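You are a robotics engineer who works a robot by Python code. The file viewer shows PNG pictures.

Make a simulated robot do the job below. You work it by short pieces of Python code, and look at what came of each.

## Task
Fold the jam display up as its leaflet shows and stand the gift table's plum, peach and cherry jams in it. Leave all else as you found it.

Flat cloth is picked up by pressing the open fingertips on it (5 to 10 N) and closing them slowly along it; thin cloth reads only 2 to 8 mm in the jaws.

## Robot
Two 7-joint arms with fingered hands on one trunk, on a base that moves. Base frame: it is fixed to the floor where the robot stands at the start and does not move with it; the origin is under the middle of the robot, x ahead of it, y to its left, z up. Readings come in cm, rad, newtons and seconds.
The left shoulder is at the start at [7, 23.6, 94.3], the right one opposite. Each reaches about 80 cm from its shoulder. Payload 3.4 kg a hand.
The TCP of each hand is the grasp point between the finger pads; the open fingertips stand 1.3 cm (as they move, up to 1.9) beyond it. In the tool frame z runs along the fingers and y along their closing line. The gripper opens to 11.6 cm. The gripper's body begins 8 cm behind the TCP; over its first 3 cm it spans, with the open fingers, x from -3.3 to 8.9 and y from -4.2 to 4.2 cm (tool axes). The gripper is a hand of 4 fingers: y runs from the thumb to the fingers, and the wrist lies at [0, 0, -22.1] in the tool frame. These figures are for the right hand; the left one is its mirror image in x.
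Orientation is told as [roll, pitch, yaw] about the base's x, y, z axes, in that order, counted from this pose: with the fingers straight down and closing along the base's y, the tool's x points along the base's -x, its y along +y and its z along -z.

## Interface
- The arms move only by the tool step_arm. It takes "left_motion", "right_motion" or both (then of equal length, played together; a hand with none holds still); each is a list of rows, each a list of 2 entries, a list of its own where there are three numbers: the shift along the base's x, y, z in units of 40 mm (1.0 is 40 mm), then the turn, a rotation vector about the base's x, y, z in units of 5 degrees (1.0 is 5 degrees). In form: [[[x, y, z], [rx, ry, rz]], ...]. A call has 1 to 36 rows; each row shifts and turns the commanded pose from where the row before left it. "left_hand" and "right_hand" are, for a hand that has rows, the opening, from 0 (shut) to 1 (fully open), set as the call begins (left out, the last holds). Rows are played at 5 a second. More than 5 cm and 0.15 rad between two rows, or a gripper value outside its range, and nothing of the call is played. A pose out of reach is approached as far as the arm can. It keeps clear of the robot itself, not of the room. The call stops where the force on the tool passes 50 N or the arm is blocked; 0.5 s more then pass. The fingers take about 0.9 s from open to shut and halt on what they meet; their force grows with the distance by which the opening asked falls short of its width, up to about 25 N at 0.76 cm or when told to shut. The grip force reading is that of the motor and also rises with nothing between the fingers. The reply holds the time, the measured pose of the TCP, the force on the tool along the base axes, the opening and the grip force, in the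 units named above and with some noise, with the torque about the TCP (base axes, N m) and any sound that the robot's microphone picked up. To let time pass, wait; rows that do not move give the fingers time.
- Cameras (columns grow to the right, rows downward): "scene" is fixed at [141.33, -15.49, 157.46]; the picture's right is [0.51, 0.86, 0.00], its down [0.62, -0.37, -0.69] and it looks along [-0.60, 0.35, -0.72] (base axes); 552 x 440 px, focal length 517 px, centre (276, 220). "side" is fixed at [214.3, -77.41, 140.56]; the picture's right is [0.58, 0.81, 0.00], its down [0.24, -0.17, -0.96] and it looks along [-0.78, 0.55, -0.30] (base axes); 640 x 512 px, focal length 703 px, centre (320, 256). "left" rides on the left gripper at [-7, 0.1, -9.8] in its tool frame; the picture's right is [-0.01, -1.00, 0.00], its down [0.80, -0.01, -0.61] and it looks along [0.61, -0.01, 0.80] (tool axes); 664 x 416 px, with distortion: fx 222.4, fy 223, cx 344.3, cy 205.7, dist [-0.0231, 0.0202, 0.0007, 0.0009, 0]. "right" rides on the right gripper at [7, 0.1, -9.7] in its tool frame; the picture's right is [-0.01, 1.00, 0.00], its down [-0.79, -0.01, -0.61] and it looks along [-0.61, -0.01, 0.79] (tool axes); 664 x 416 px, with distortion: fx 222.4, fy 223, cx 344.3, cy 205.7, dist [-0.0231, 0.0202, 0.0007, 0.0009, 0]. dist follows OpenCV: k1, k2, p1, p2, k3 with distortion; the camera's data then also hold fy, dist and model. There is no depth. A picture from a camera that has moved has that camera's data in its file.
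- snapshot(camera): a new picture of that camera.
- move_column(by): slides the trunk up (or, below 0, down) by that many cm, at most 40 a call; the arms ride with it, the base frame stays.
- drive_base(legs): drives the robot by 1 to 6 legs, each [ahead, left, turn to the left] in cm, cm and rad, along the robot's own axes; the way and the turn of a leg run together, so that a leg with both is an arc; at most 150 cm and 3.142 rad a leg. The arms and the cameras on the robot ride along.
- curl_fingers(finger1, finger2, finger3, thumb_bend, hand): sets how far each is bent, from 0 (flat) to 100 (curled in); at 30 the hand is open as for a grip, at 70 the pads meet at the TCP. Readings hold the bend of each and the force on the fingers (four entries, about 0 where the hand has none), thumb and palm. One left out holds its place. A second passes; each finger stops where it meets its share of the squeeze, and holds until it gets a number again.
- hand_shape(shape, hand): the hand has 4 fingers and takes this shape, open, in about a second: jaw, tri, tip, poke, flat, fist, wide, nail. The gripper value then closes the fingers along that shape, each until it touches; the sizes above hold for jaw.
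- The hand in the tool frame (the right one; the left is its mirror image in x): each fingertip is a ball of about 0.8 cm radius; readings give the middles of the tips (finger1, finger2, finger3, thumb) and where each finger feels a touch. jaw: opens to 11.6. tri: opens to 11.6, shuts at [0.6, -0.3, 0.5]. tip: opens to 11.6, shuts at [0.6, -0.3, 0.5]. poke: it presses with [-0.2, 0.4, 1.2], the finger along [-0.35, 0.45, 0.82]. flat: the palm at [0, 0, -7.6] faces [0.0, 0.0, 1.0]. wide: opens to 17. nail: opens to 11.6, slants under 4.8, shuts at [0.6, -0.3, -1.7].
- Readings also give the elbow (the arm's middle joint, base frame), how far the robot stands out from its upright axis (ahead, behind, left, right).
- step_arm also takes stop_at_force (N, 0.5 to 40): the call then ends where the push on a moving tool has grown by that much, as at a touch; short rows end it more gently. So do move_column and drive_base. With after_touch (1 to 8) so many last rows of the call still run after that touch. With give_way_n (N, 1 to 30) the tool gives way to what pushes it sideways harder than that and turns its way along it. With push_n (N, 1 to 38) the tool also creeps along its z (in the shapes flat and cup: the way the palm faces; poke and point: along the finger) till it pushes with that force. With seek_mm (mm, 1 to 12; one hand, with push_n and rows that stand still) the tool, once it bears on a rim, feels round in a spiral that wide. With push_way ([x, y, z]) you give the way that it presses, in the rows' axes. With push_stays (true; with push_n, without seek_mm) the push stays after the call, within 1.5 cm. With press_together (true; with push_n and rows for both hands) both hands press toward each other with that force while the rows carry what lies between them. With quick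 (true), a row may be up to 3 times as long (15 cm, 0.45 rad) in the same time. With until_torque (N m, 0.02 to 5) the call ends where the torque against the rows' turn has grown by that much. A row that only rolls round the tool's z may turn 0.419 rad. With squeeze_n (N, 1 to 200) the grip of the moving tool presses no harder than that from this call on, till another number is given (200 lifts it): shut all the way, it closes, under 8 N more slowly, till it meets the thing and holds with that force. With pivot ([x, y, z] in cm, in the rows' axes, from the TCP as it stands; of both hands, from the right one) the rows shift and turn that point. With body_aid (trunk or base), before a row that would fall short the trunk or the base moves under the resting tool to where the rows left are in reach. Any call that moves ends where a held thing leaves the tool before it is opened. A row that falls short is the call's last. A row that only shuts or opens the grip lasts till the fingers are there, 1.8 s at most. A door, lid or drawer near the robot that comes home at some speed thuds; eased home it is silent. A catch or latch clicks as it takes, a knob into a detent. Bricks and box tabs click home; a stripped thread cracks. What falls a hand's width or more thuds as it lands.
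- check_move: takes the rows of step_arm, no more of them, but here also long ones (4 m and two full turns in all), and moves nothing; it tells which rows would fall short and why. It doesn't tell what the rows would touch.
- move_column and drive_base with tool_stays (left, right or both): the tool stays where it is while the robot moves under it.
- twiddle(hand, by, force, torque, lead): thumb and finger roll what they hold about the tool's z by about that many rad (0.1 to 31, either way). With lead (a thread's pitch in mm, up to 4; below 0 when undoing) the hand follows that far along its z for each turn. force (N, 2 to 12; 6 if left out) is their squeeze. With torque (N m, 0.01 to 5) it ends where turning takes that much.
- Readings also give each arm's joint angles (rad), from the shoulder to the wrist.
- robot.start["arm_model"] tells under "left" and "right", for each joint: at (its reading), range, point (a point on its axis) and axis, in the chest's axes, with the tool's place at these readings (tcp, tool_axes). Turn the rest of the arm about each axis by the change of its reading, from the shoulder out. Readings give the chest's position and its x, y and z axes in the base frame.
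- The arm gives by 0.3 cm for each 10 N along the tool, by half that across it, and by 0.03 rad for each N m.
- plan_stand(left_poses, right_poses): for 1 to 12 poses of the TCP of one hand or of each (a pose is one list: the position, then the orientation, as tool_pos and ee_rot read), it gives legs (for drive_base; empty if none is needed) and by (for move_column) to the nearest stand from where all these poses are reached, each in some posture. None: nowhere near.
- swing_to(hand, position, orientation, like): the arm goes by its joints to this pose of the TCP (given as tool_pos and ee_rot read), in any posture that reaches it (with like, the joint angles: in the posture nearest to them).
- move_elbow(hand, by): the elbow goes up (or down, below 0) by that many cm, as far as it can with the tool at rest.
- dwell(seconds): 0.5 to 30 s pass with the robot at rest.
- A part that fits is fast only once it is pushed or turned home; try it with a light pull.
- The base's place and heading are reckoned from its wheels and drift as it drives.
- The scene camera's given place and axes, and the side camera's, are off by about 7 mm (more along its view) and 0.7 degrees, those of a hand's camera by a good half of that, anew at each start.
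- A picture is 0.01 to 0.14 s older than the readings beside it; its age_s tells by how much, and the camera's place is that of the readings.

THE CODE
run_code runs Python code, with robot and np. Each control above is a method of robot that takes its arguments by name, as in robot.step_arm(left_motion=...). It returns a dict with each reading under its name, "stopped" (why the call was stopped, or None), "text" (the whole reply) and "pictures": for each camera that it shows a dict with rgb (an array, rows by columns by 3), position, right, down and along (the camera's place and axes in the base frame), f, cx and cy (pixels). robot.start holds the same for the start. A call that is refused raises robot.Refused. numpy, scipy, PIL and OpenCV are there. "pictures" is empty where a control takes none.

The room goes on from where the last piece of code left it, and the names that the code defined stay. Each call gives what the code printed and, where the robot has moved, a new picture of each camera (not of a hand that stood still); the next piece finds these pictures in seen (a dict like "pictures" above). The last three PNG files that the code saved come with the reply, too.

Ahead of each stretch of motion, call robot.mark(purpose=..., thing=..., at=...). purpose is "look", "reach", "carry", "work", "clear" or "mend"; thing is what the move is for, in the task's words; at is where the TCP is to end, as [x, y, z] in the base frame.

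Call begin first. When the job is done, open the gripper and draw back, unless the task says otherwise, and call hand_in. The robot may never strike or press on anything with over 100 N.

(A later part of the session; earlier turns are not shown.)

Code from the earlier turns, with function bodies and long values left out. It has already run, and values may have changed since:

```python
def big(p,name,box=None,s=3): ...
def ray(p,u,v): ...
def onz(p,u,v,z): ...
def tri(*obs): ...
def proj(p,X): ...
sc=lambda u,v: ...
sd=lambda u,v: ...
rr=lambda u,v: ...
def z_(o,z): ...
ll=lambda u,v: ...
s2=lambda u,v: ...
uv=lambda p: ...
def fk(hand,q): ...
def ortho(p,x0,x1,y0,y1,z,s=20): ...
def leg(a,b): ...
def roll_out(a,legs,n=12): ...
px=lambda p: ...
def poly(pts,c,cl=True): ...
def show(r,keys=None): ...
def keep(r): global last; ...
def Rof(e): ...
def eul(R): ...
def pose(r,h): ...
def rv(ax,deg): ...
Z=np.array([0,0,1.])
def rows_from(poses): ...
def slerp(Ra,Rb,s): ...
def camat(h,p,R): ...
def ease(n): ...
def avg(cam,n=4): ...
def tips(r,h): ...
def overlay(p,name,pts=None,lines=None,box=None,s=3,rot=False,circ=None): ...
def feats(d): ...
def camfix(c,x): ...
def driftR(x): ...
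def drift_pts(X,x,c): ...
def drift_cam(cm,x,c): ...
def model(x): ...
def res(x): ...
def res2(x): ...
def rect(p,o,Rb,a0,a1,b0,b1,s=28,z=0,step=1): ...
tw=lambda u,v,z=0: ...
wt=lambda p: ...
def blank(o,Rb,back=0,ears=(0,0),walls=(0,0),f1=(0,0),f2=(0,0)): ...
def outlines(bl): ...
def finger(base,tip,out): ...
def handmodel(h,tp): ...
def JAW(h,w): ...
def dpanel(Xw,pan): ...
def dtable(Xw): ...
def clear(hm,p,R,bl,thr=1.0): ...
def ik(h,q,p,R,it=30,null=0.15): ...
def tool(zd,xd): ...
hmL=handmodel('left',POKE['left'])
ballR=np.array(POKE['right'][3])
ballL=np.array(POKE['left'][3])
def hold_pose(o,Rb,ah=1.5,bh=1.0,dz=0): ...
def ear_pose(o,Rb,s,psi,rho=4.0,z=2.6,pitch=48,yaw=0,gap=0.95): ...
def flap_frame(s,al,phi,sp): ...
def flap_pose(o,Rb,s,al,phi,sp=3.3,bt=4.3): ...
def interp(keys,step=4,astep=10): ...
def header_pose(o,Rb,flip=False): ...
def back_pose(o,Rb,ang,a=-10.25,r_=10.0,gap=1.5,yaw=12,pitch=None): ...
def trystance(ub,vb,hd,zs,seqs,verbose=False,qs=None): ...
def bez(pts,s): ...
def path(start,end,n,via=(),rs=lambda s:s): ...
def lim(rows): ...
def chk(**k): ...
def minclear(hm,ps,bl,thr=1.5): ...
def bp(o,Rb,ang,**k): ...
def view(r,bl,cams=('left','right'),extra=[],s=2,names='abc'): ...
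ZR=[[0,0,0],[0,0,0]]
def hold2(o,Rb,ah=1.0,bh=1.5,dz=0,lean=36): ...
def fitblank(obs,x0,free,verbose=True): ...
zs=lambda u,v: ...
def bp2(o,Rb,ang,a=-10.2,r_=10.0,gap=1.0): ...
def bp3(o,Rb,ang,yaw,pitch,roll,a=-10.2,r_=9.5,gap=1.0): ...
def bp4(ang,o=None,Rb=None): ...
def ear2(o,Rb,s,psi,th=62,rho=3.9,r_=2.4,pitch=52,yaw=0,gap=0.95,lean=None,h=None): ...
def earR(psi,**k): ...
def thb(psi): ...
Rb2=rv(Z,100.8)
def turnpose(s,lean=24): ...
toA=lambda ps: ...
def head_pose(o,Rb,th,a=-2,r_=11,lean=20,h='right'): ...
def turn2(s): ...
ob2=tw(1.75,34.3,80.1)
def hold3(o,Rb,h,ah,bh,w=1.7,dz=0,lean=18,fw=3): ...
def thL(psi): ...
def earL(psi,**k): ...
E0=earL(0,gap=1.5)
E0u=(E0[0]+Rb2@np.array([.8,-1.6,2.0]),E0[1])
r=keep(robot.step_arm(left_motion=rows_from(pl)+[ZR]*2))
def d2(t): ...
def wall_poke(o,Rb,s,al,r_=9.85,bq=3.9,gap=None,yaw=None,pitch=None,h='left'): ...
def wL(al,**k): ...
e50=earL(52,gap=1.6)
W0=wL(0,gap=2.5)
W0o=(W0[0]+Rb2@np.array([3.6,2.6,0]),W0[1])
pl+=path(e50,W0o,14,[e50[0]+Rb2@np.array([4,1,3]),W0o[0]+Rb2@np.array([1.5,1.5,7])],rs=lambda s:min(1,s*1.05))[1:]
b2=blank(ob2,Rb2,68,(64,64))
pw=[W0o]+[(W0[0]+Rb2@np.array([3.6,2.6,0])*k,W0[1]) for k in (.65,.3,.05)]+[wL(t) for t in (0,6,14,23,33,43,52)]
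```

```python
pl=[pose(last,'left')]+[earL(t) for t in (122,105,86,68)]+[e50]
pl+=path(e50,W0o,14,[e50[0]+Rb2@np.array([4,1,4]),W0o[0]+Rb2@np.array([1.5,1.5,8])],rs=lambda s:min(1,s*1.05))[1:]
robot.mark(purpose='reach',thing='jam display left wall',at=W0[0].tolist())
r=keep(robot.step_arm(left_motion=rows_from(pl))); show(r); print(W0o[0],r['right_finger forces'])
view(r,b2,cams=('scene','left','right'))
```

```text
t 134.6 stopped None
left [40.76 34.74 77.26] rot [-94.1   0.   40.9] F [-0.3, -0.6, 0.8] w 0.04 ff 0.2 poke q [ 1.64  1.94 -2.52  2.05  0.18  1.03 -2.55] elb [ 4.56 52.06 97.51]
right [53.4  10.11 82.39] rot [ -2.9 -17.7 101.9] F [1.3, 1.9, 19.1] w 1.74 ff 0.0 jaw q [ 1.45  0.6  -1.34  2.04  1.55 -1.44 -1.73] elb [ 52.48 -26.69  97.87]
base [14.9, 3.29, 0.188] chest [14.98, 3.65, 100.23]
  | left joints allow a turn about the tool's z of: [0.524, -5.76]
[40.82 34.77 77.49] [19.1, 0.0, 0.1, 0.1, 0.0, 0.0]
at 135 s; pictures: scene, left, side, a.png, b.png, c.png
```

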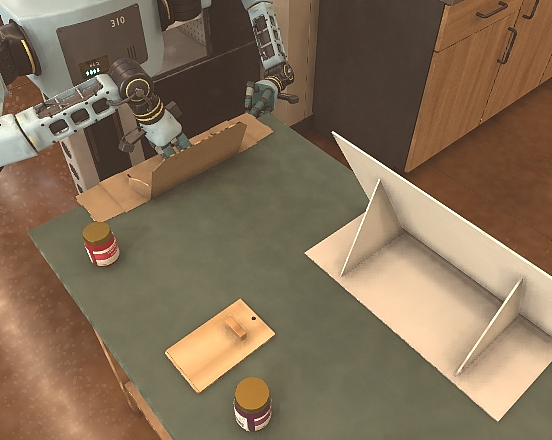

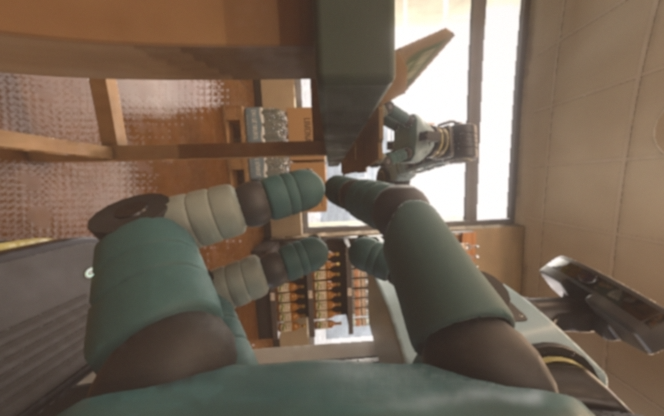

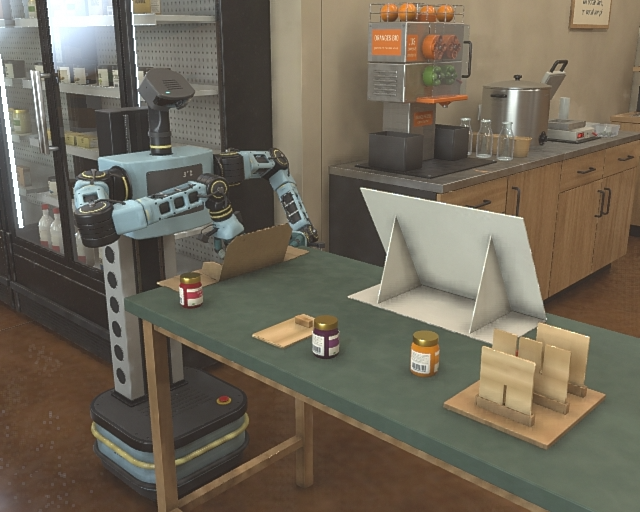

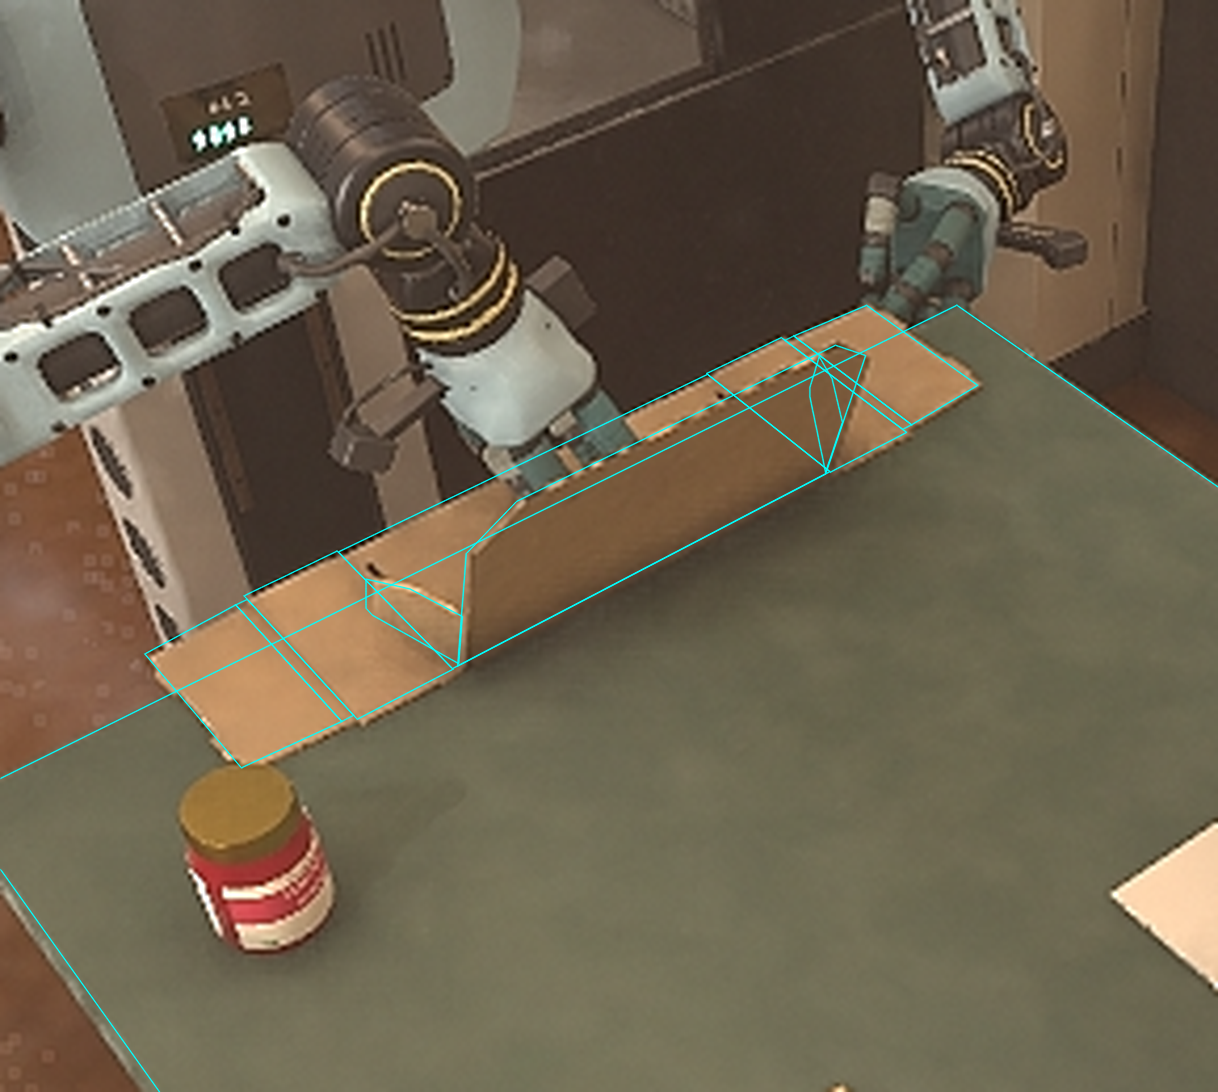

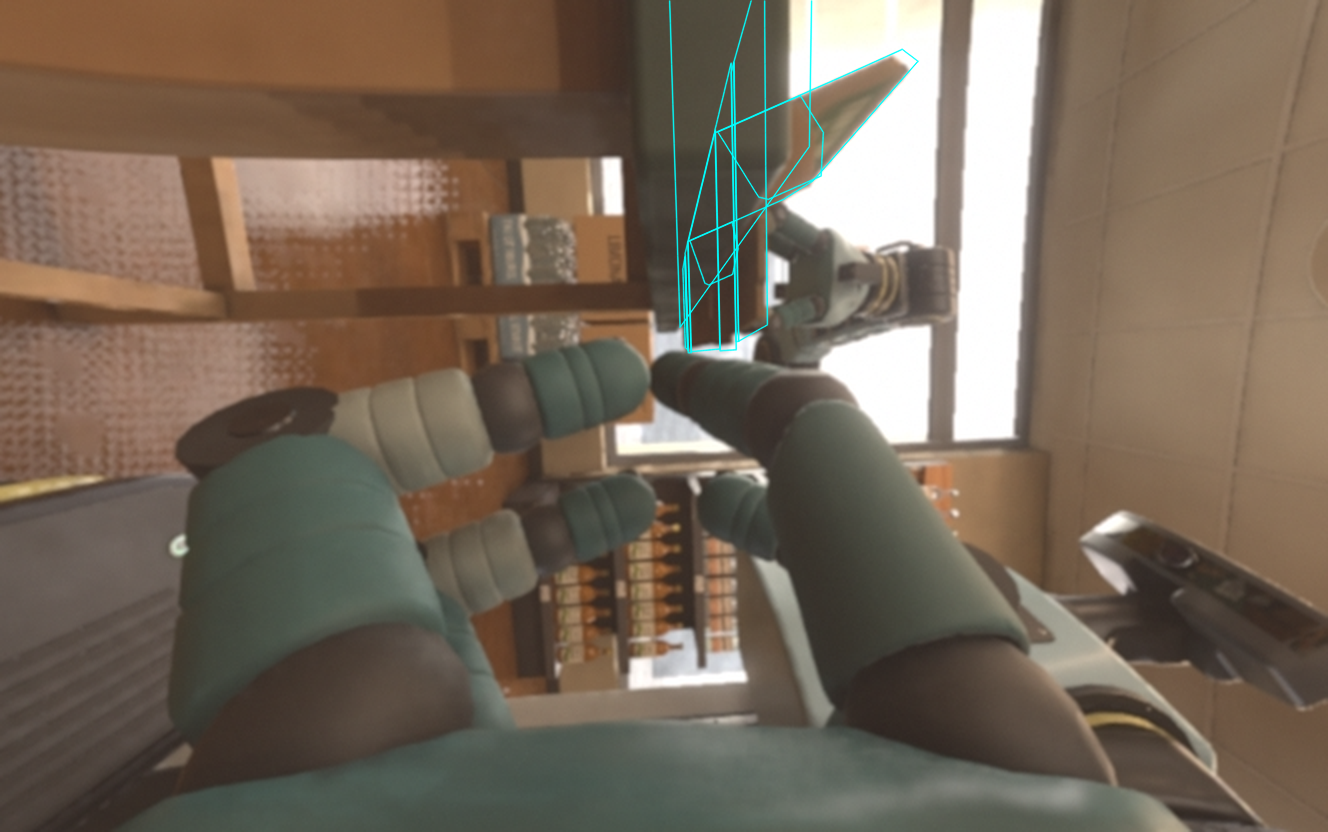

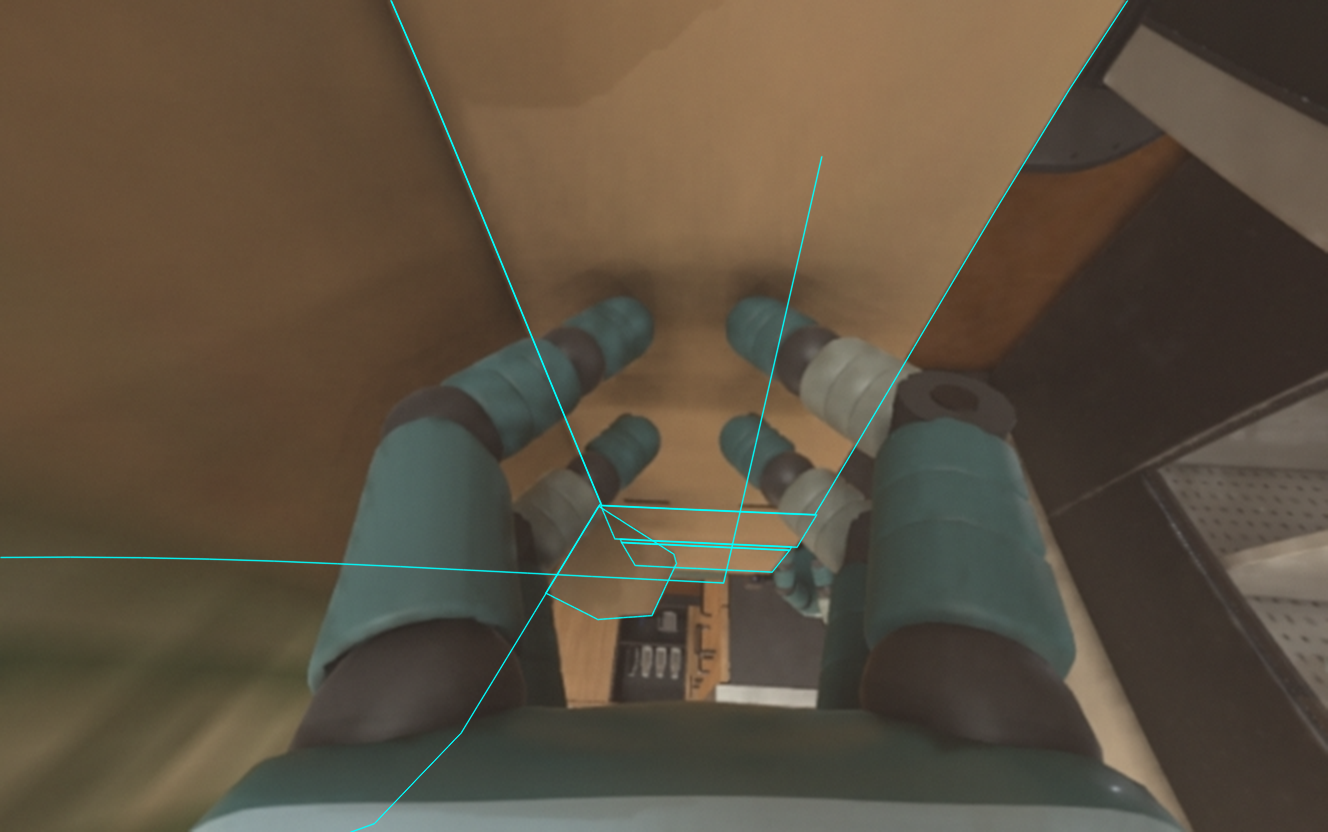

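```python
import inspect
show(last)
from PIL import Image
for c in ('scene','side','left'):
    p=robot.snapshot(camera=c)
    print(p.keys())
    break
```

```text
t 134.6 stopped None
left [40.76 34.74 77.26] rot [-94.1   0.   40.9] F [-0.3, -0.6, 0.8] w 0.04 ff 0.2 poke q [ 1.64  1.94 -2.52  2.05  0.18  1.03 -2.55] elb [ 4.56 52.06 97.51]
right [53.4  10.11 82.39] rot [ -2.9 -17.7 101.9] F [1.3, 1.9, 19.1] w 1.74 ff 0.0 jaw q [ 1.45  0.6  -1.34  2.04  1.55 -1.44 -1.73] elb [ 52.48 -26.69  97.87]
base [14.9, 3.29, 0.188] chest [14.98, 3.65, 100.23]
  | left joints allow a turn about the tool's z of: [0.524, -5.76]
dict_keys(['stopped', 'text', 'taken', 'pictures'])
at 135 s; pictures: none, as the robot has not moved
```

```python
bl=blank(ob2,Rb2,back=67,ears=(64,64))
view(None,bl,cams=('left','scene','side'))
pw=[pose(last,'left')]+[(W0[0]+Rb2@np.array([3.6,2.6,0])*k,W0[1]) for k in (.65,.3,.05)]+[wL(t) for t in (0,6,14,23,33,43,52)]
for p,R in pw: print(np.round(Rb2.T@(p+R@ballL-ob2),2))
print(lim(rows_from(pw)))
print(minclear(hmL,pw[:5],bl))
```

```text
[25.23  6.57 -2.73]
[23.99  5.59 -2.5 ]
[22.73  4.68 -2.5 ]
[21.83  4.03 -2.5 ]
[21.65  3.9  -1.75]
[21.75  3.85 -0.59]
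[21.66  3.79  0.96]
[21.29  3.72  2.65]
[20.56  3.43  4.32]
[19.51  3.08  5.75]
[18.39  2.77  6.83]
(np.float64(1.87), np.float64(3.76))
{'th:flap1': (-0.28, 4), 'f1:table': (1.08, 4), 'th:table': (1.35, 4), 'f3:flap1': (1.17, 4)}
at 135 s; pictures: a.png, b.png, c.png
```

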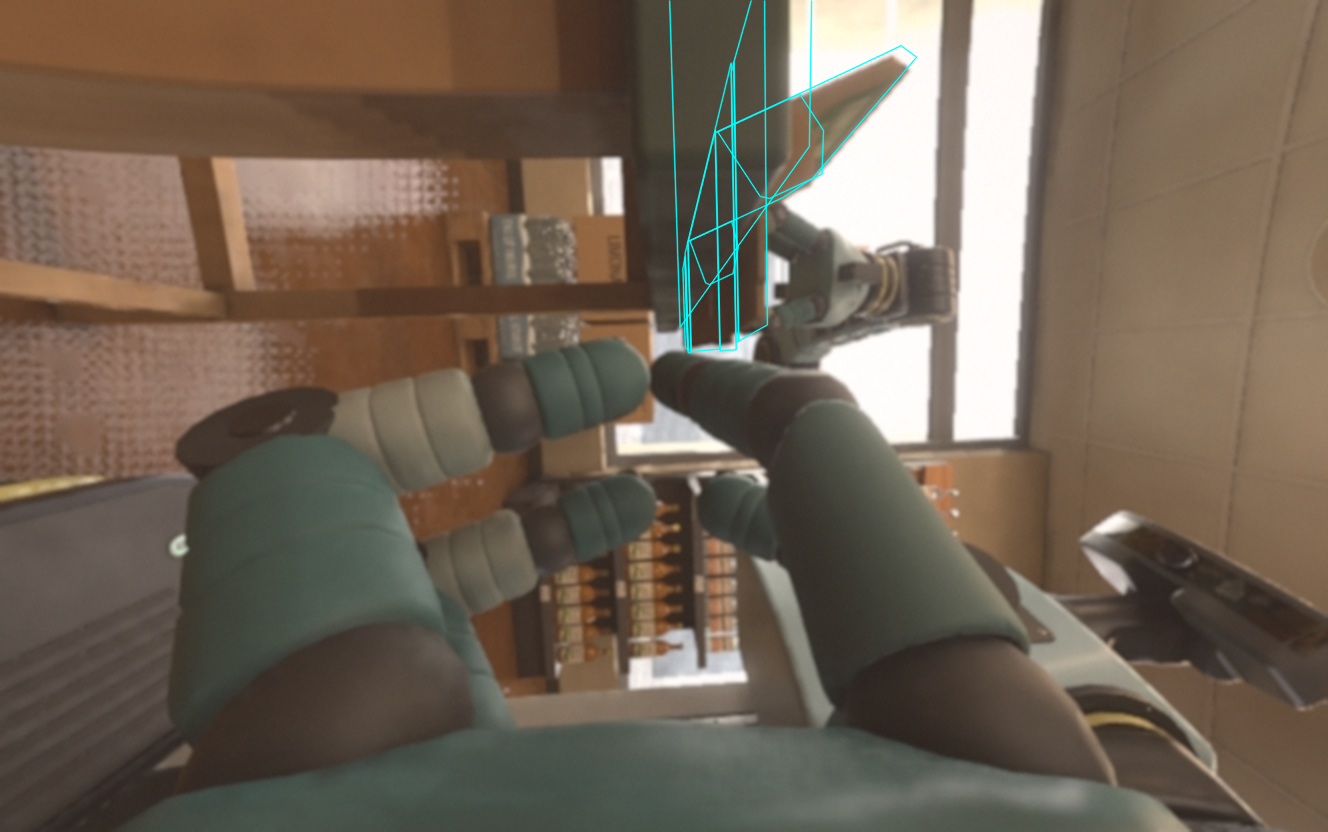

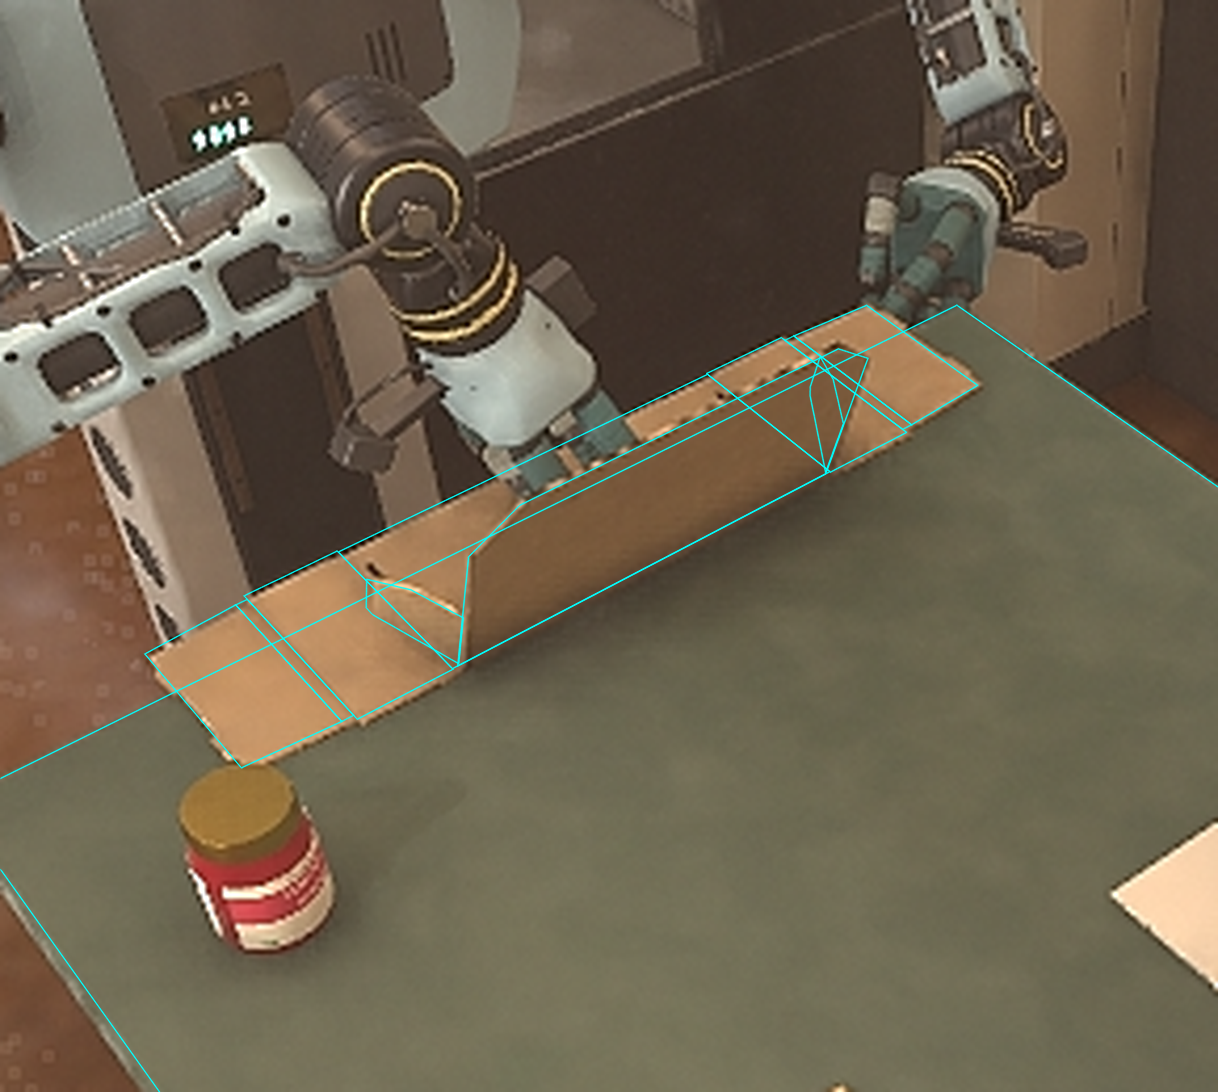

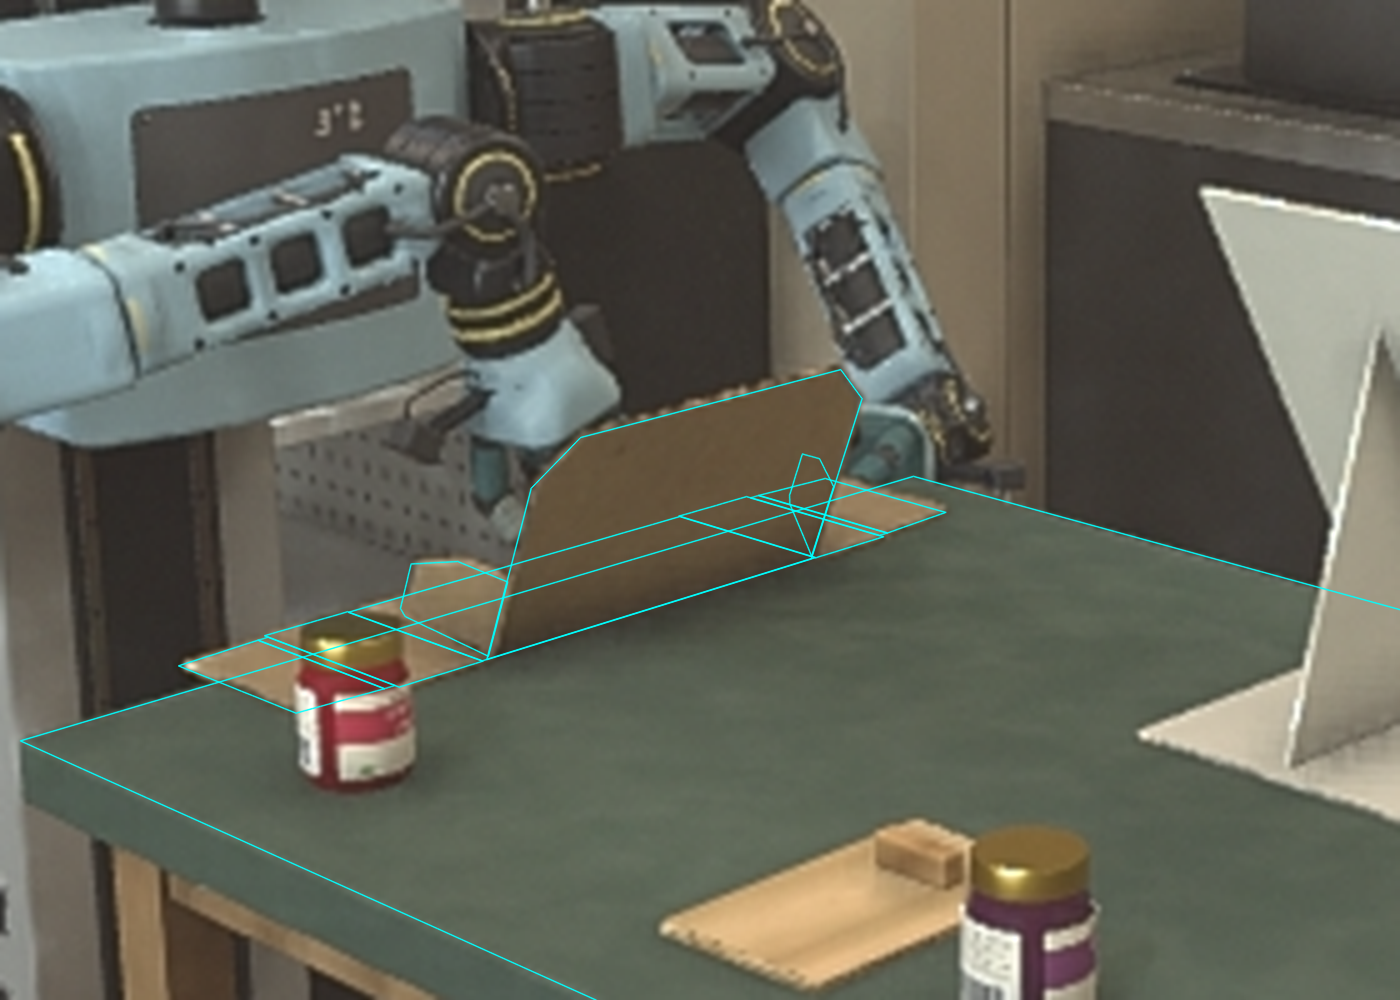

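```python
robot.mark(purpose='work',thing='jam display left side wall',at=wL(52)[0].tolist())
rows=rows_from(pw)
r=keep(robot.step_arm(left_motion=rows)); show(r)
print(r['left_finger_force'], r.get('left_touch'))
bl=blank(ob2,Rb2,back=67,ears=(64,64),walls=(0,52))
view(r,bl,cams=('left','scene','side'))
```

```text
t 137.3 stopped None
left [45.77 28.89 87.05] rot [-78.5   0.   30.1] F [-0.5, -0.4, -0.9] w 0.04 ff 0.0 poke q [ 1.37  1.9  -1.75  2.35 -0.18  0.74 -1.8 ] elb [  6.6   53.   101.24]
right [53.41 10.11 82.4 ] rot [ -2.9 -17.7 101.9] F [1.8, 0.5, 19.9] w 1.74 ff 0.0 jaw q [ 1.44  0.6  -1.35  2.04  1.54 -1.44 -1.73] elb [ 52.49 -27.06  98.  ]
base [14.9, 3.29, 0.188] chest [14.92, 3.58, 100.39]
  | left joints allow a turn about the tool's z of: [1.92, -5.76]
0.0 [None, None, None, [0.71, -0.2, 1.32]]
at 137 s; pictures: scene, left, side, a.png, b.png, c.png
```

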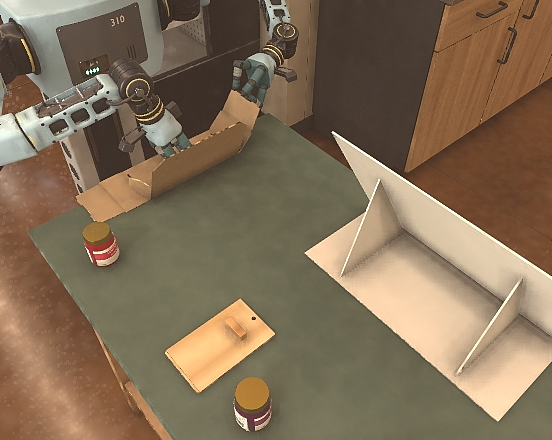

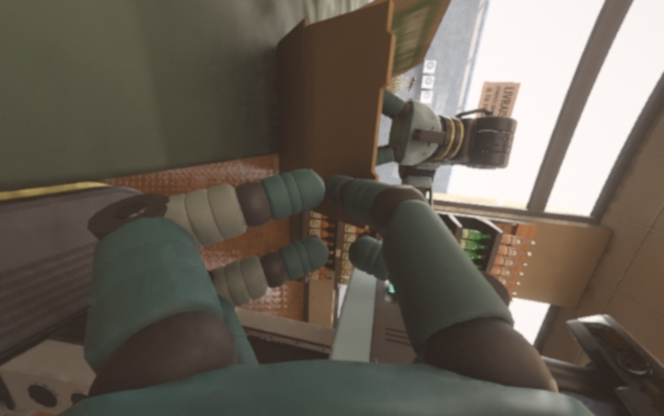

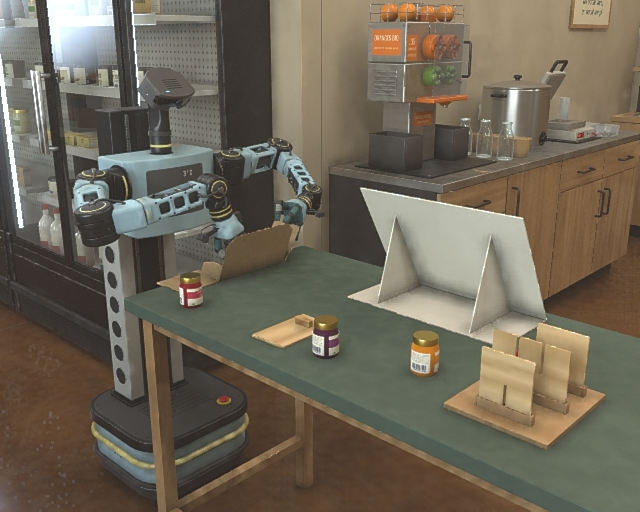

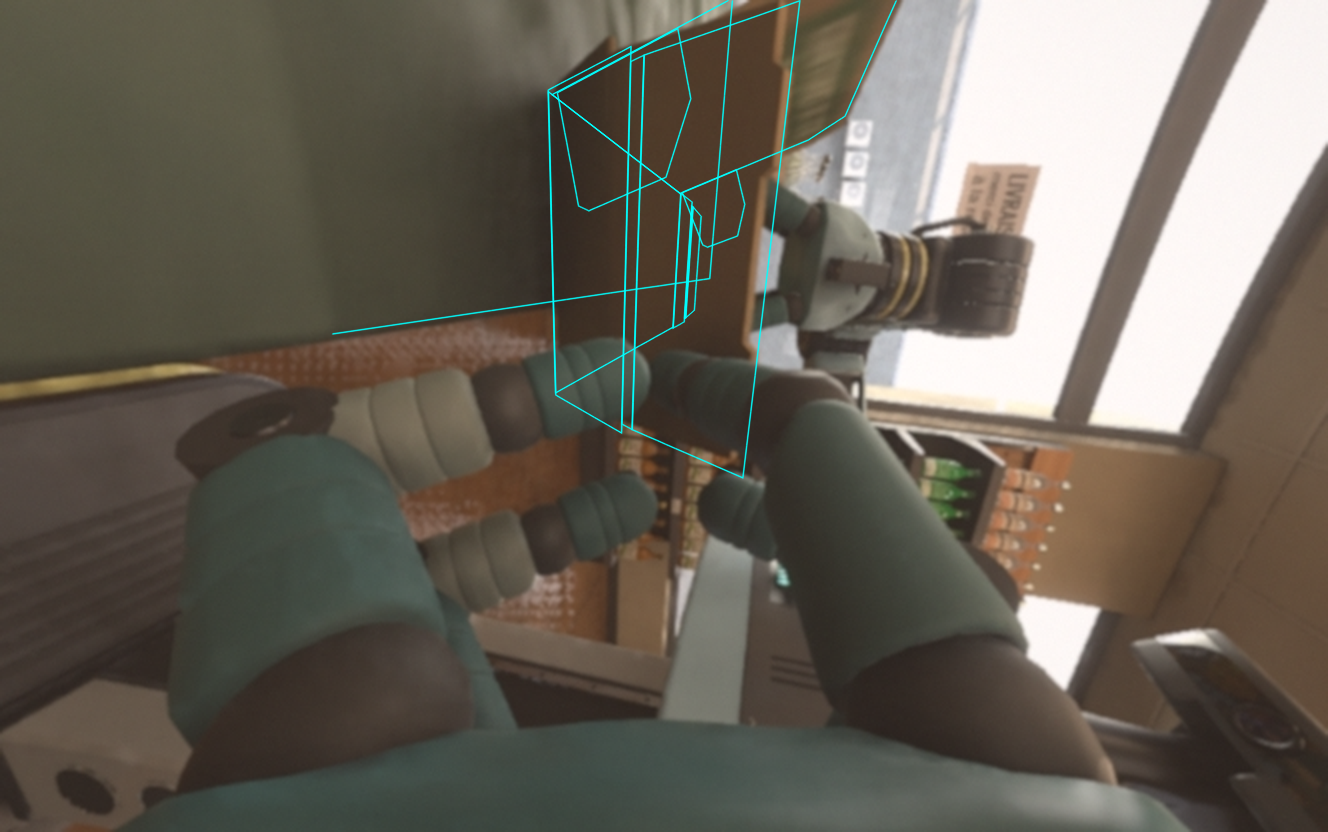

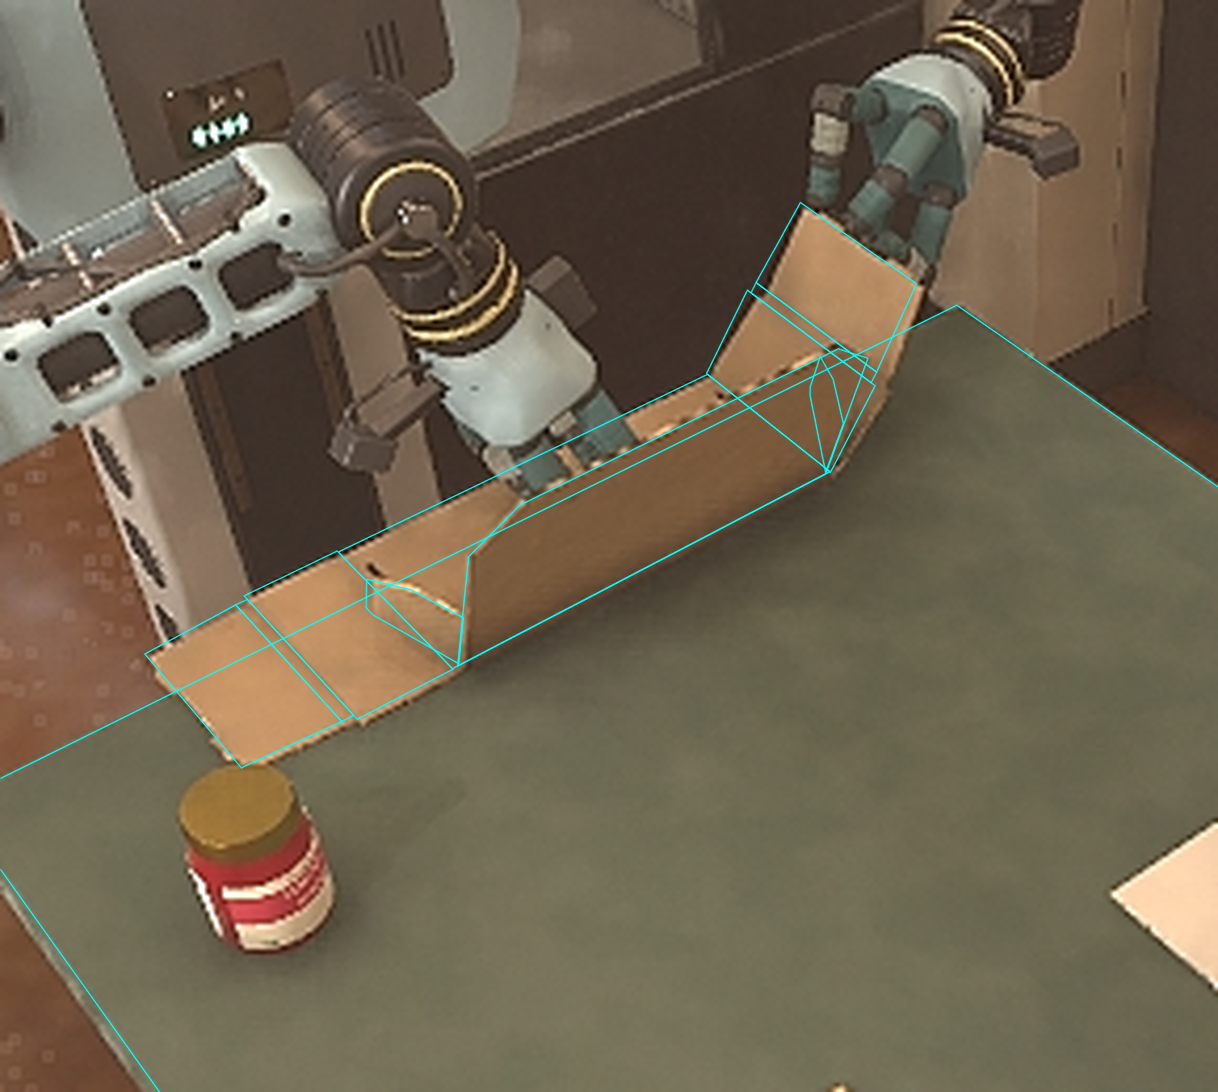

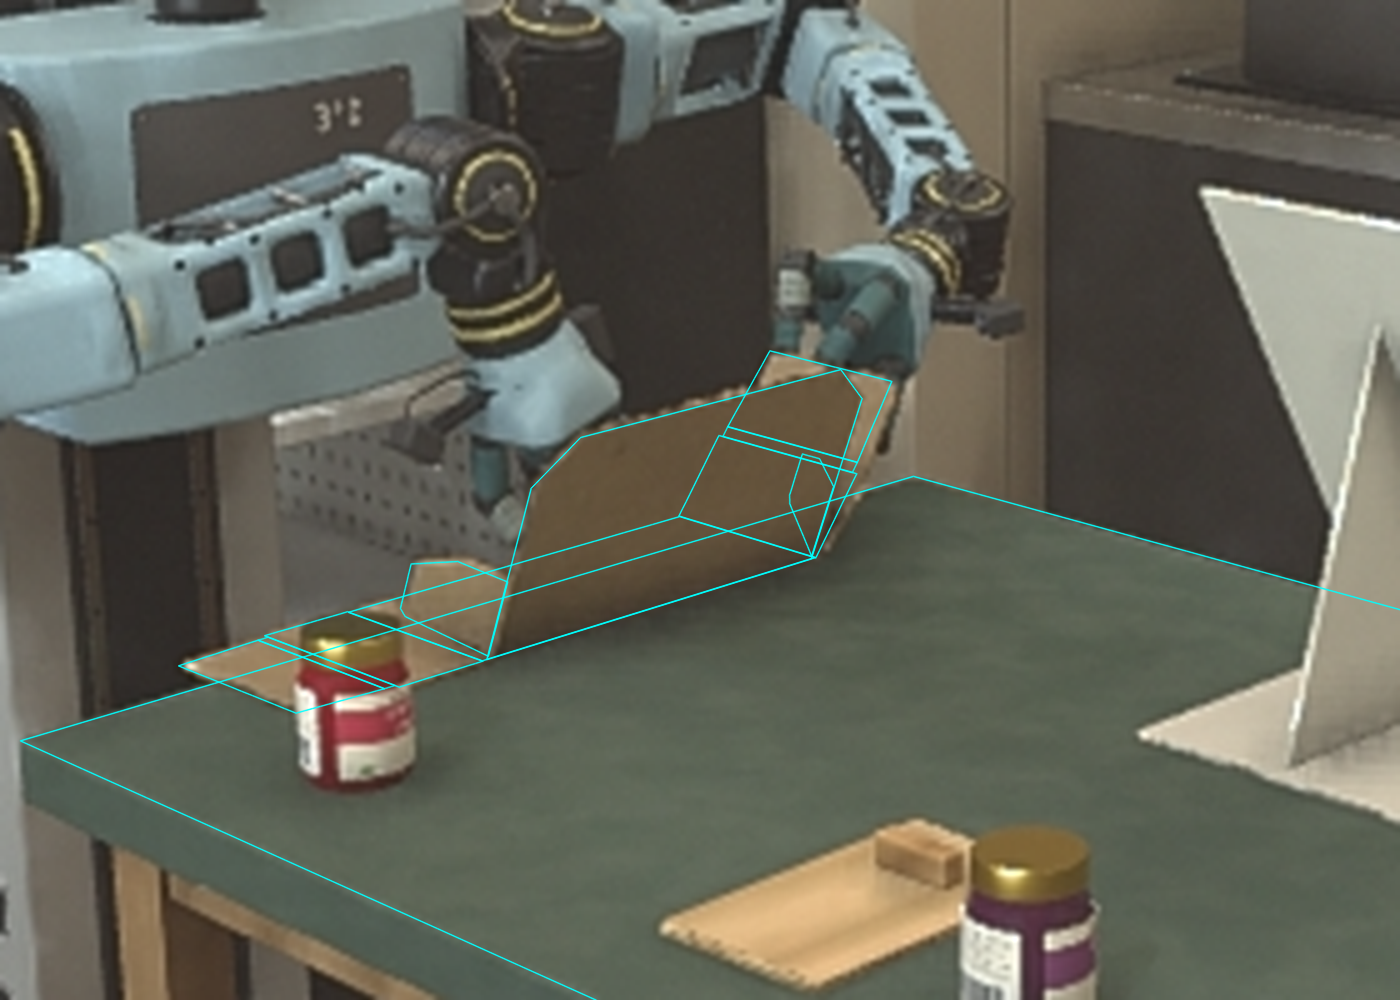

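```python
pw2=[pose(last,'left')]+[wL(t) for t in (60,70,80,90,99,107,113)]
rows=rows_from(pw2); print(lim(rows))
for t,(p,R) in zip((52,60,70,80,90,99,107,113),pw2):
    print(t,np.round(Rb2.T@(p+R@ballL-ob2),2), {k:v for k,v in clear(hmL,p,R,blank(ob2,Rb2,back=67,ears=(64,100),walls=(0,t-10),f1=(0,8),f2=(0,8)),1.0).items()})
chk(left_motion=rows)
```

```text
(np.float64(1.64), np.float64(4.06))
52 [18.47  2.83  6.9 ] {'f3:flap1': 0.24, 'th:flap1': -0.51}
60 [17.32  2.5   7.58] {'f3:flap1': 0.28, 'th:flap1': -0.55}
70 [15.92  2.5   8.41] {'f3:flap1': 0.6, 'th:flap1': -0.55}
80 [14.4   2.5   8.99] {'f3:flap1': 0.92, 'th:flap1': -0.55}
90 [12.8  2.5  9.3] {'th:flap1': -0.55}
99 [11.33  2.5   9.33] {'th:flap1': -0.55}
107 [10.04  2.5   9.17] {'th:flap1': -0.55}
113 [9.09 2.5  8.93] {'th:flap1': -0.55}
every row is in reach
left fingertips at the last pose, as now bent (base frame): [[48.9, 22.8, 89.3], [45.4, 21.4, 89.4], [45.9, 20.2, 91.6], [48.3, 19.4, 89.0]]
at 137 s; pictures: scene, side
```

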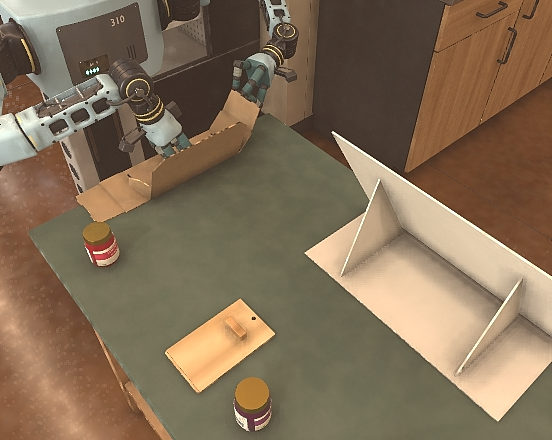

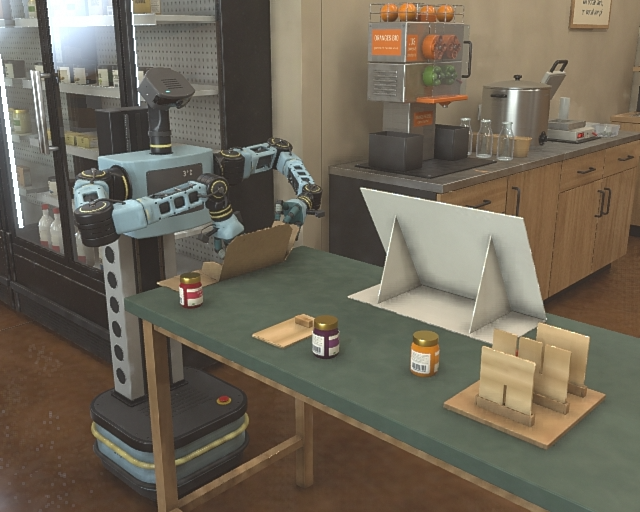

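```python
robot.mark(purpose='work',thing='jam display left side wall',at=wL(113)[0].tolist())
r=keep(robot.step_arm(left_motion=rows)); show(r)
print(r['left_finger_force'], r.get('left_touch'))
bl=blank(ob2,Rb2,back=67,ears=(64,115),walls=(0,103),f1=(0,8),f2=(0,8))
view(r,bl,cams=('left','scene','right'))
```

```text
t 139.3 stopped None
left [48.03 19.87 89.21] rot [-58.7   0.1  20.4] F [-1.0, 1.7, 0.5] w 0.04 ff 0.1 poke q [ 1.34  1.51 -1.32  2.43 -0.93  0.73 -0.77] elb [ 16.92  55.24 100.21]
right [53.41 10.1  82.4 ] rot [ -2.9 -17.7 101.9] F [0.9, -0.7, 19.2] w 1.74 ff 0.1 jaw q [ 1.44  0.6  -1.35  2.04  1.54 -1.44 -1.72] elb [ 52.49 -27.06  98.  ]
base [14.9, 3.3, 0.188] chest [14.95, 3.59, 100.39]
  | left joints allow a turn about the tool's z of: [2.269, -3.665]
0.1 [None, None, None, [-0.19, -0.08, 1.65]]
at 139 s; pictures: scene, left, side, a.png, b.png, c.png
```

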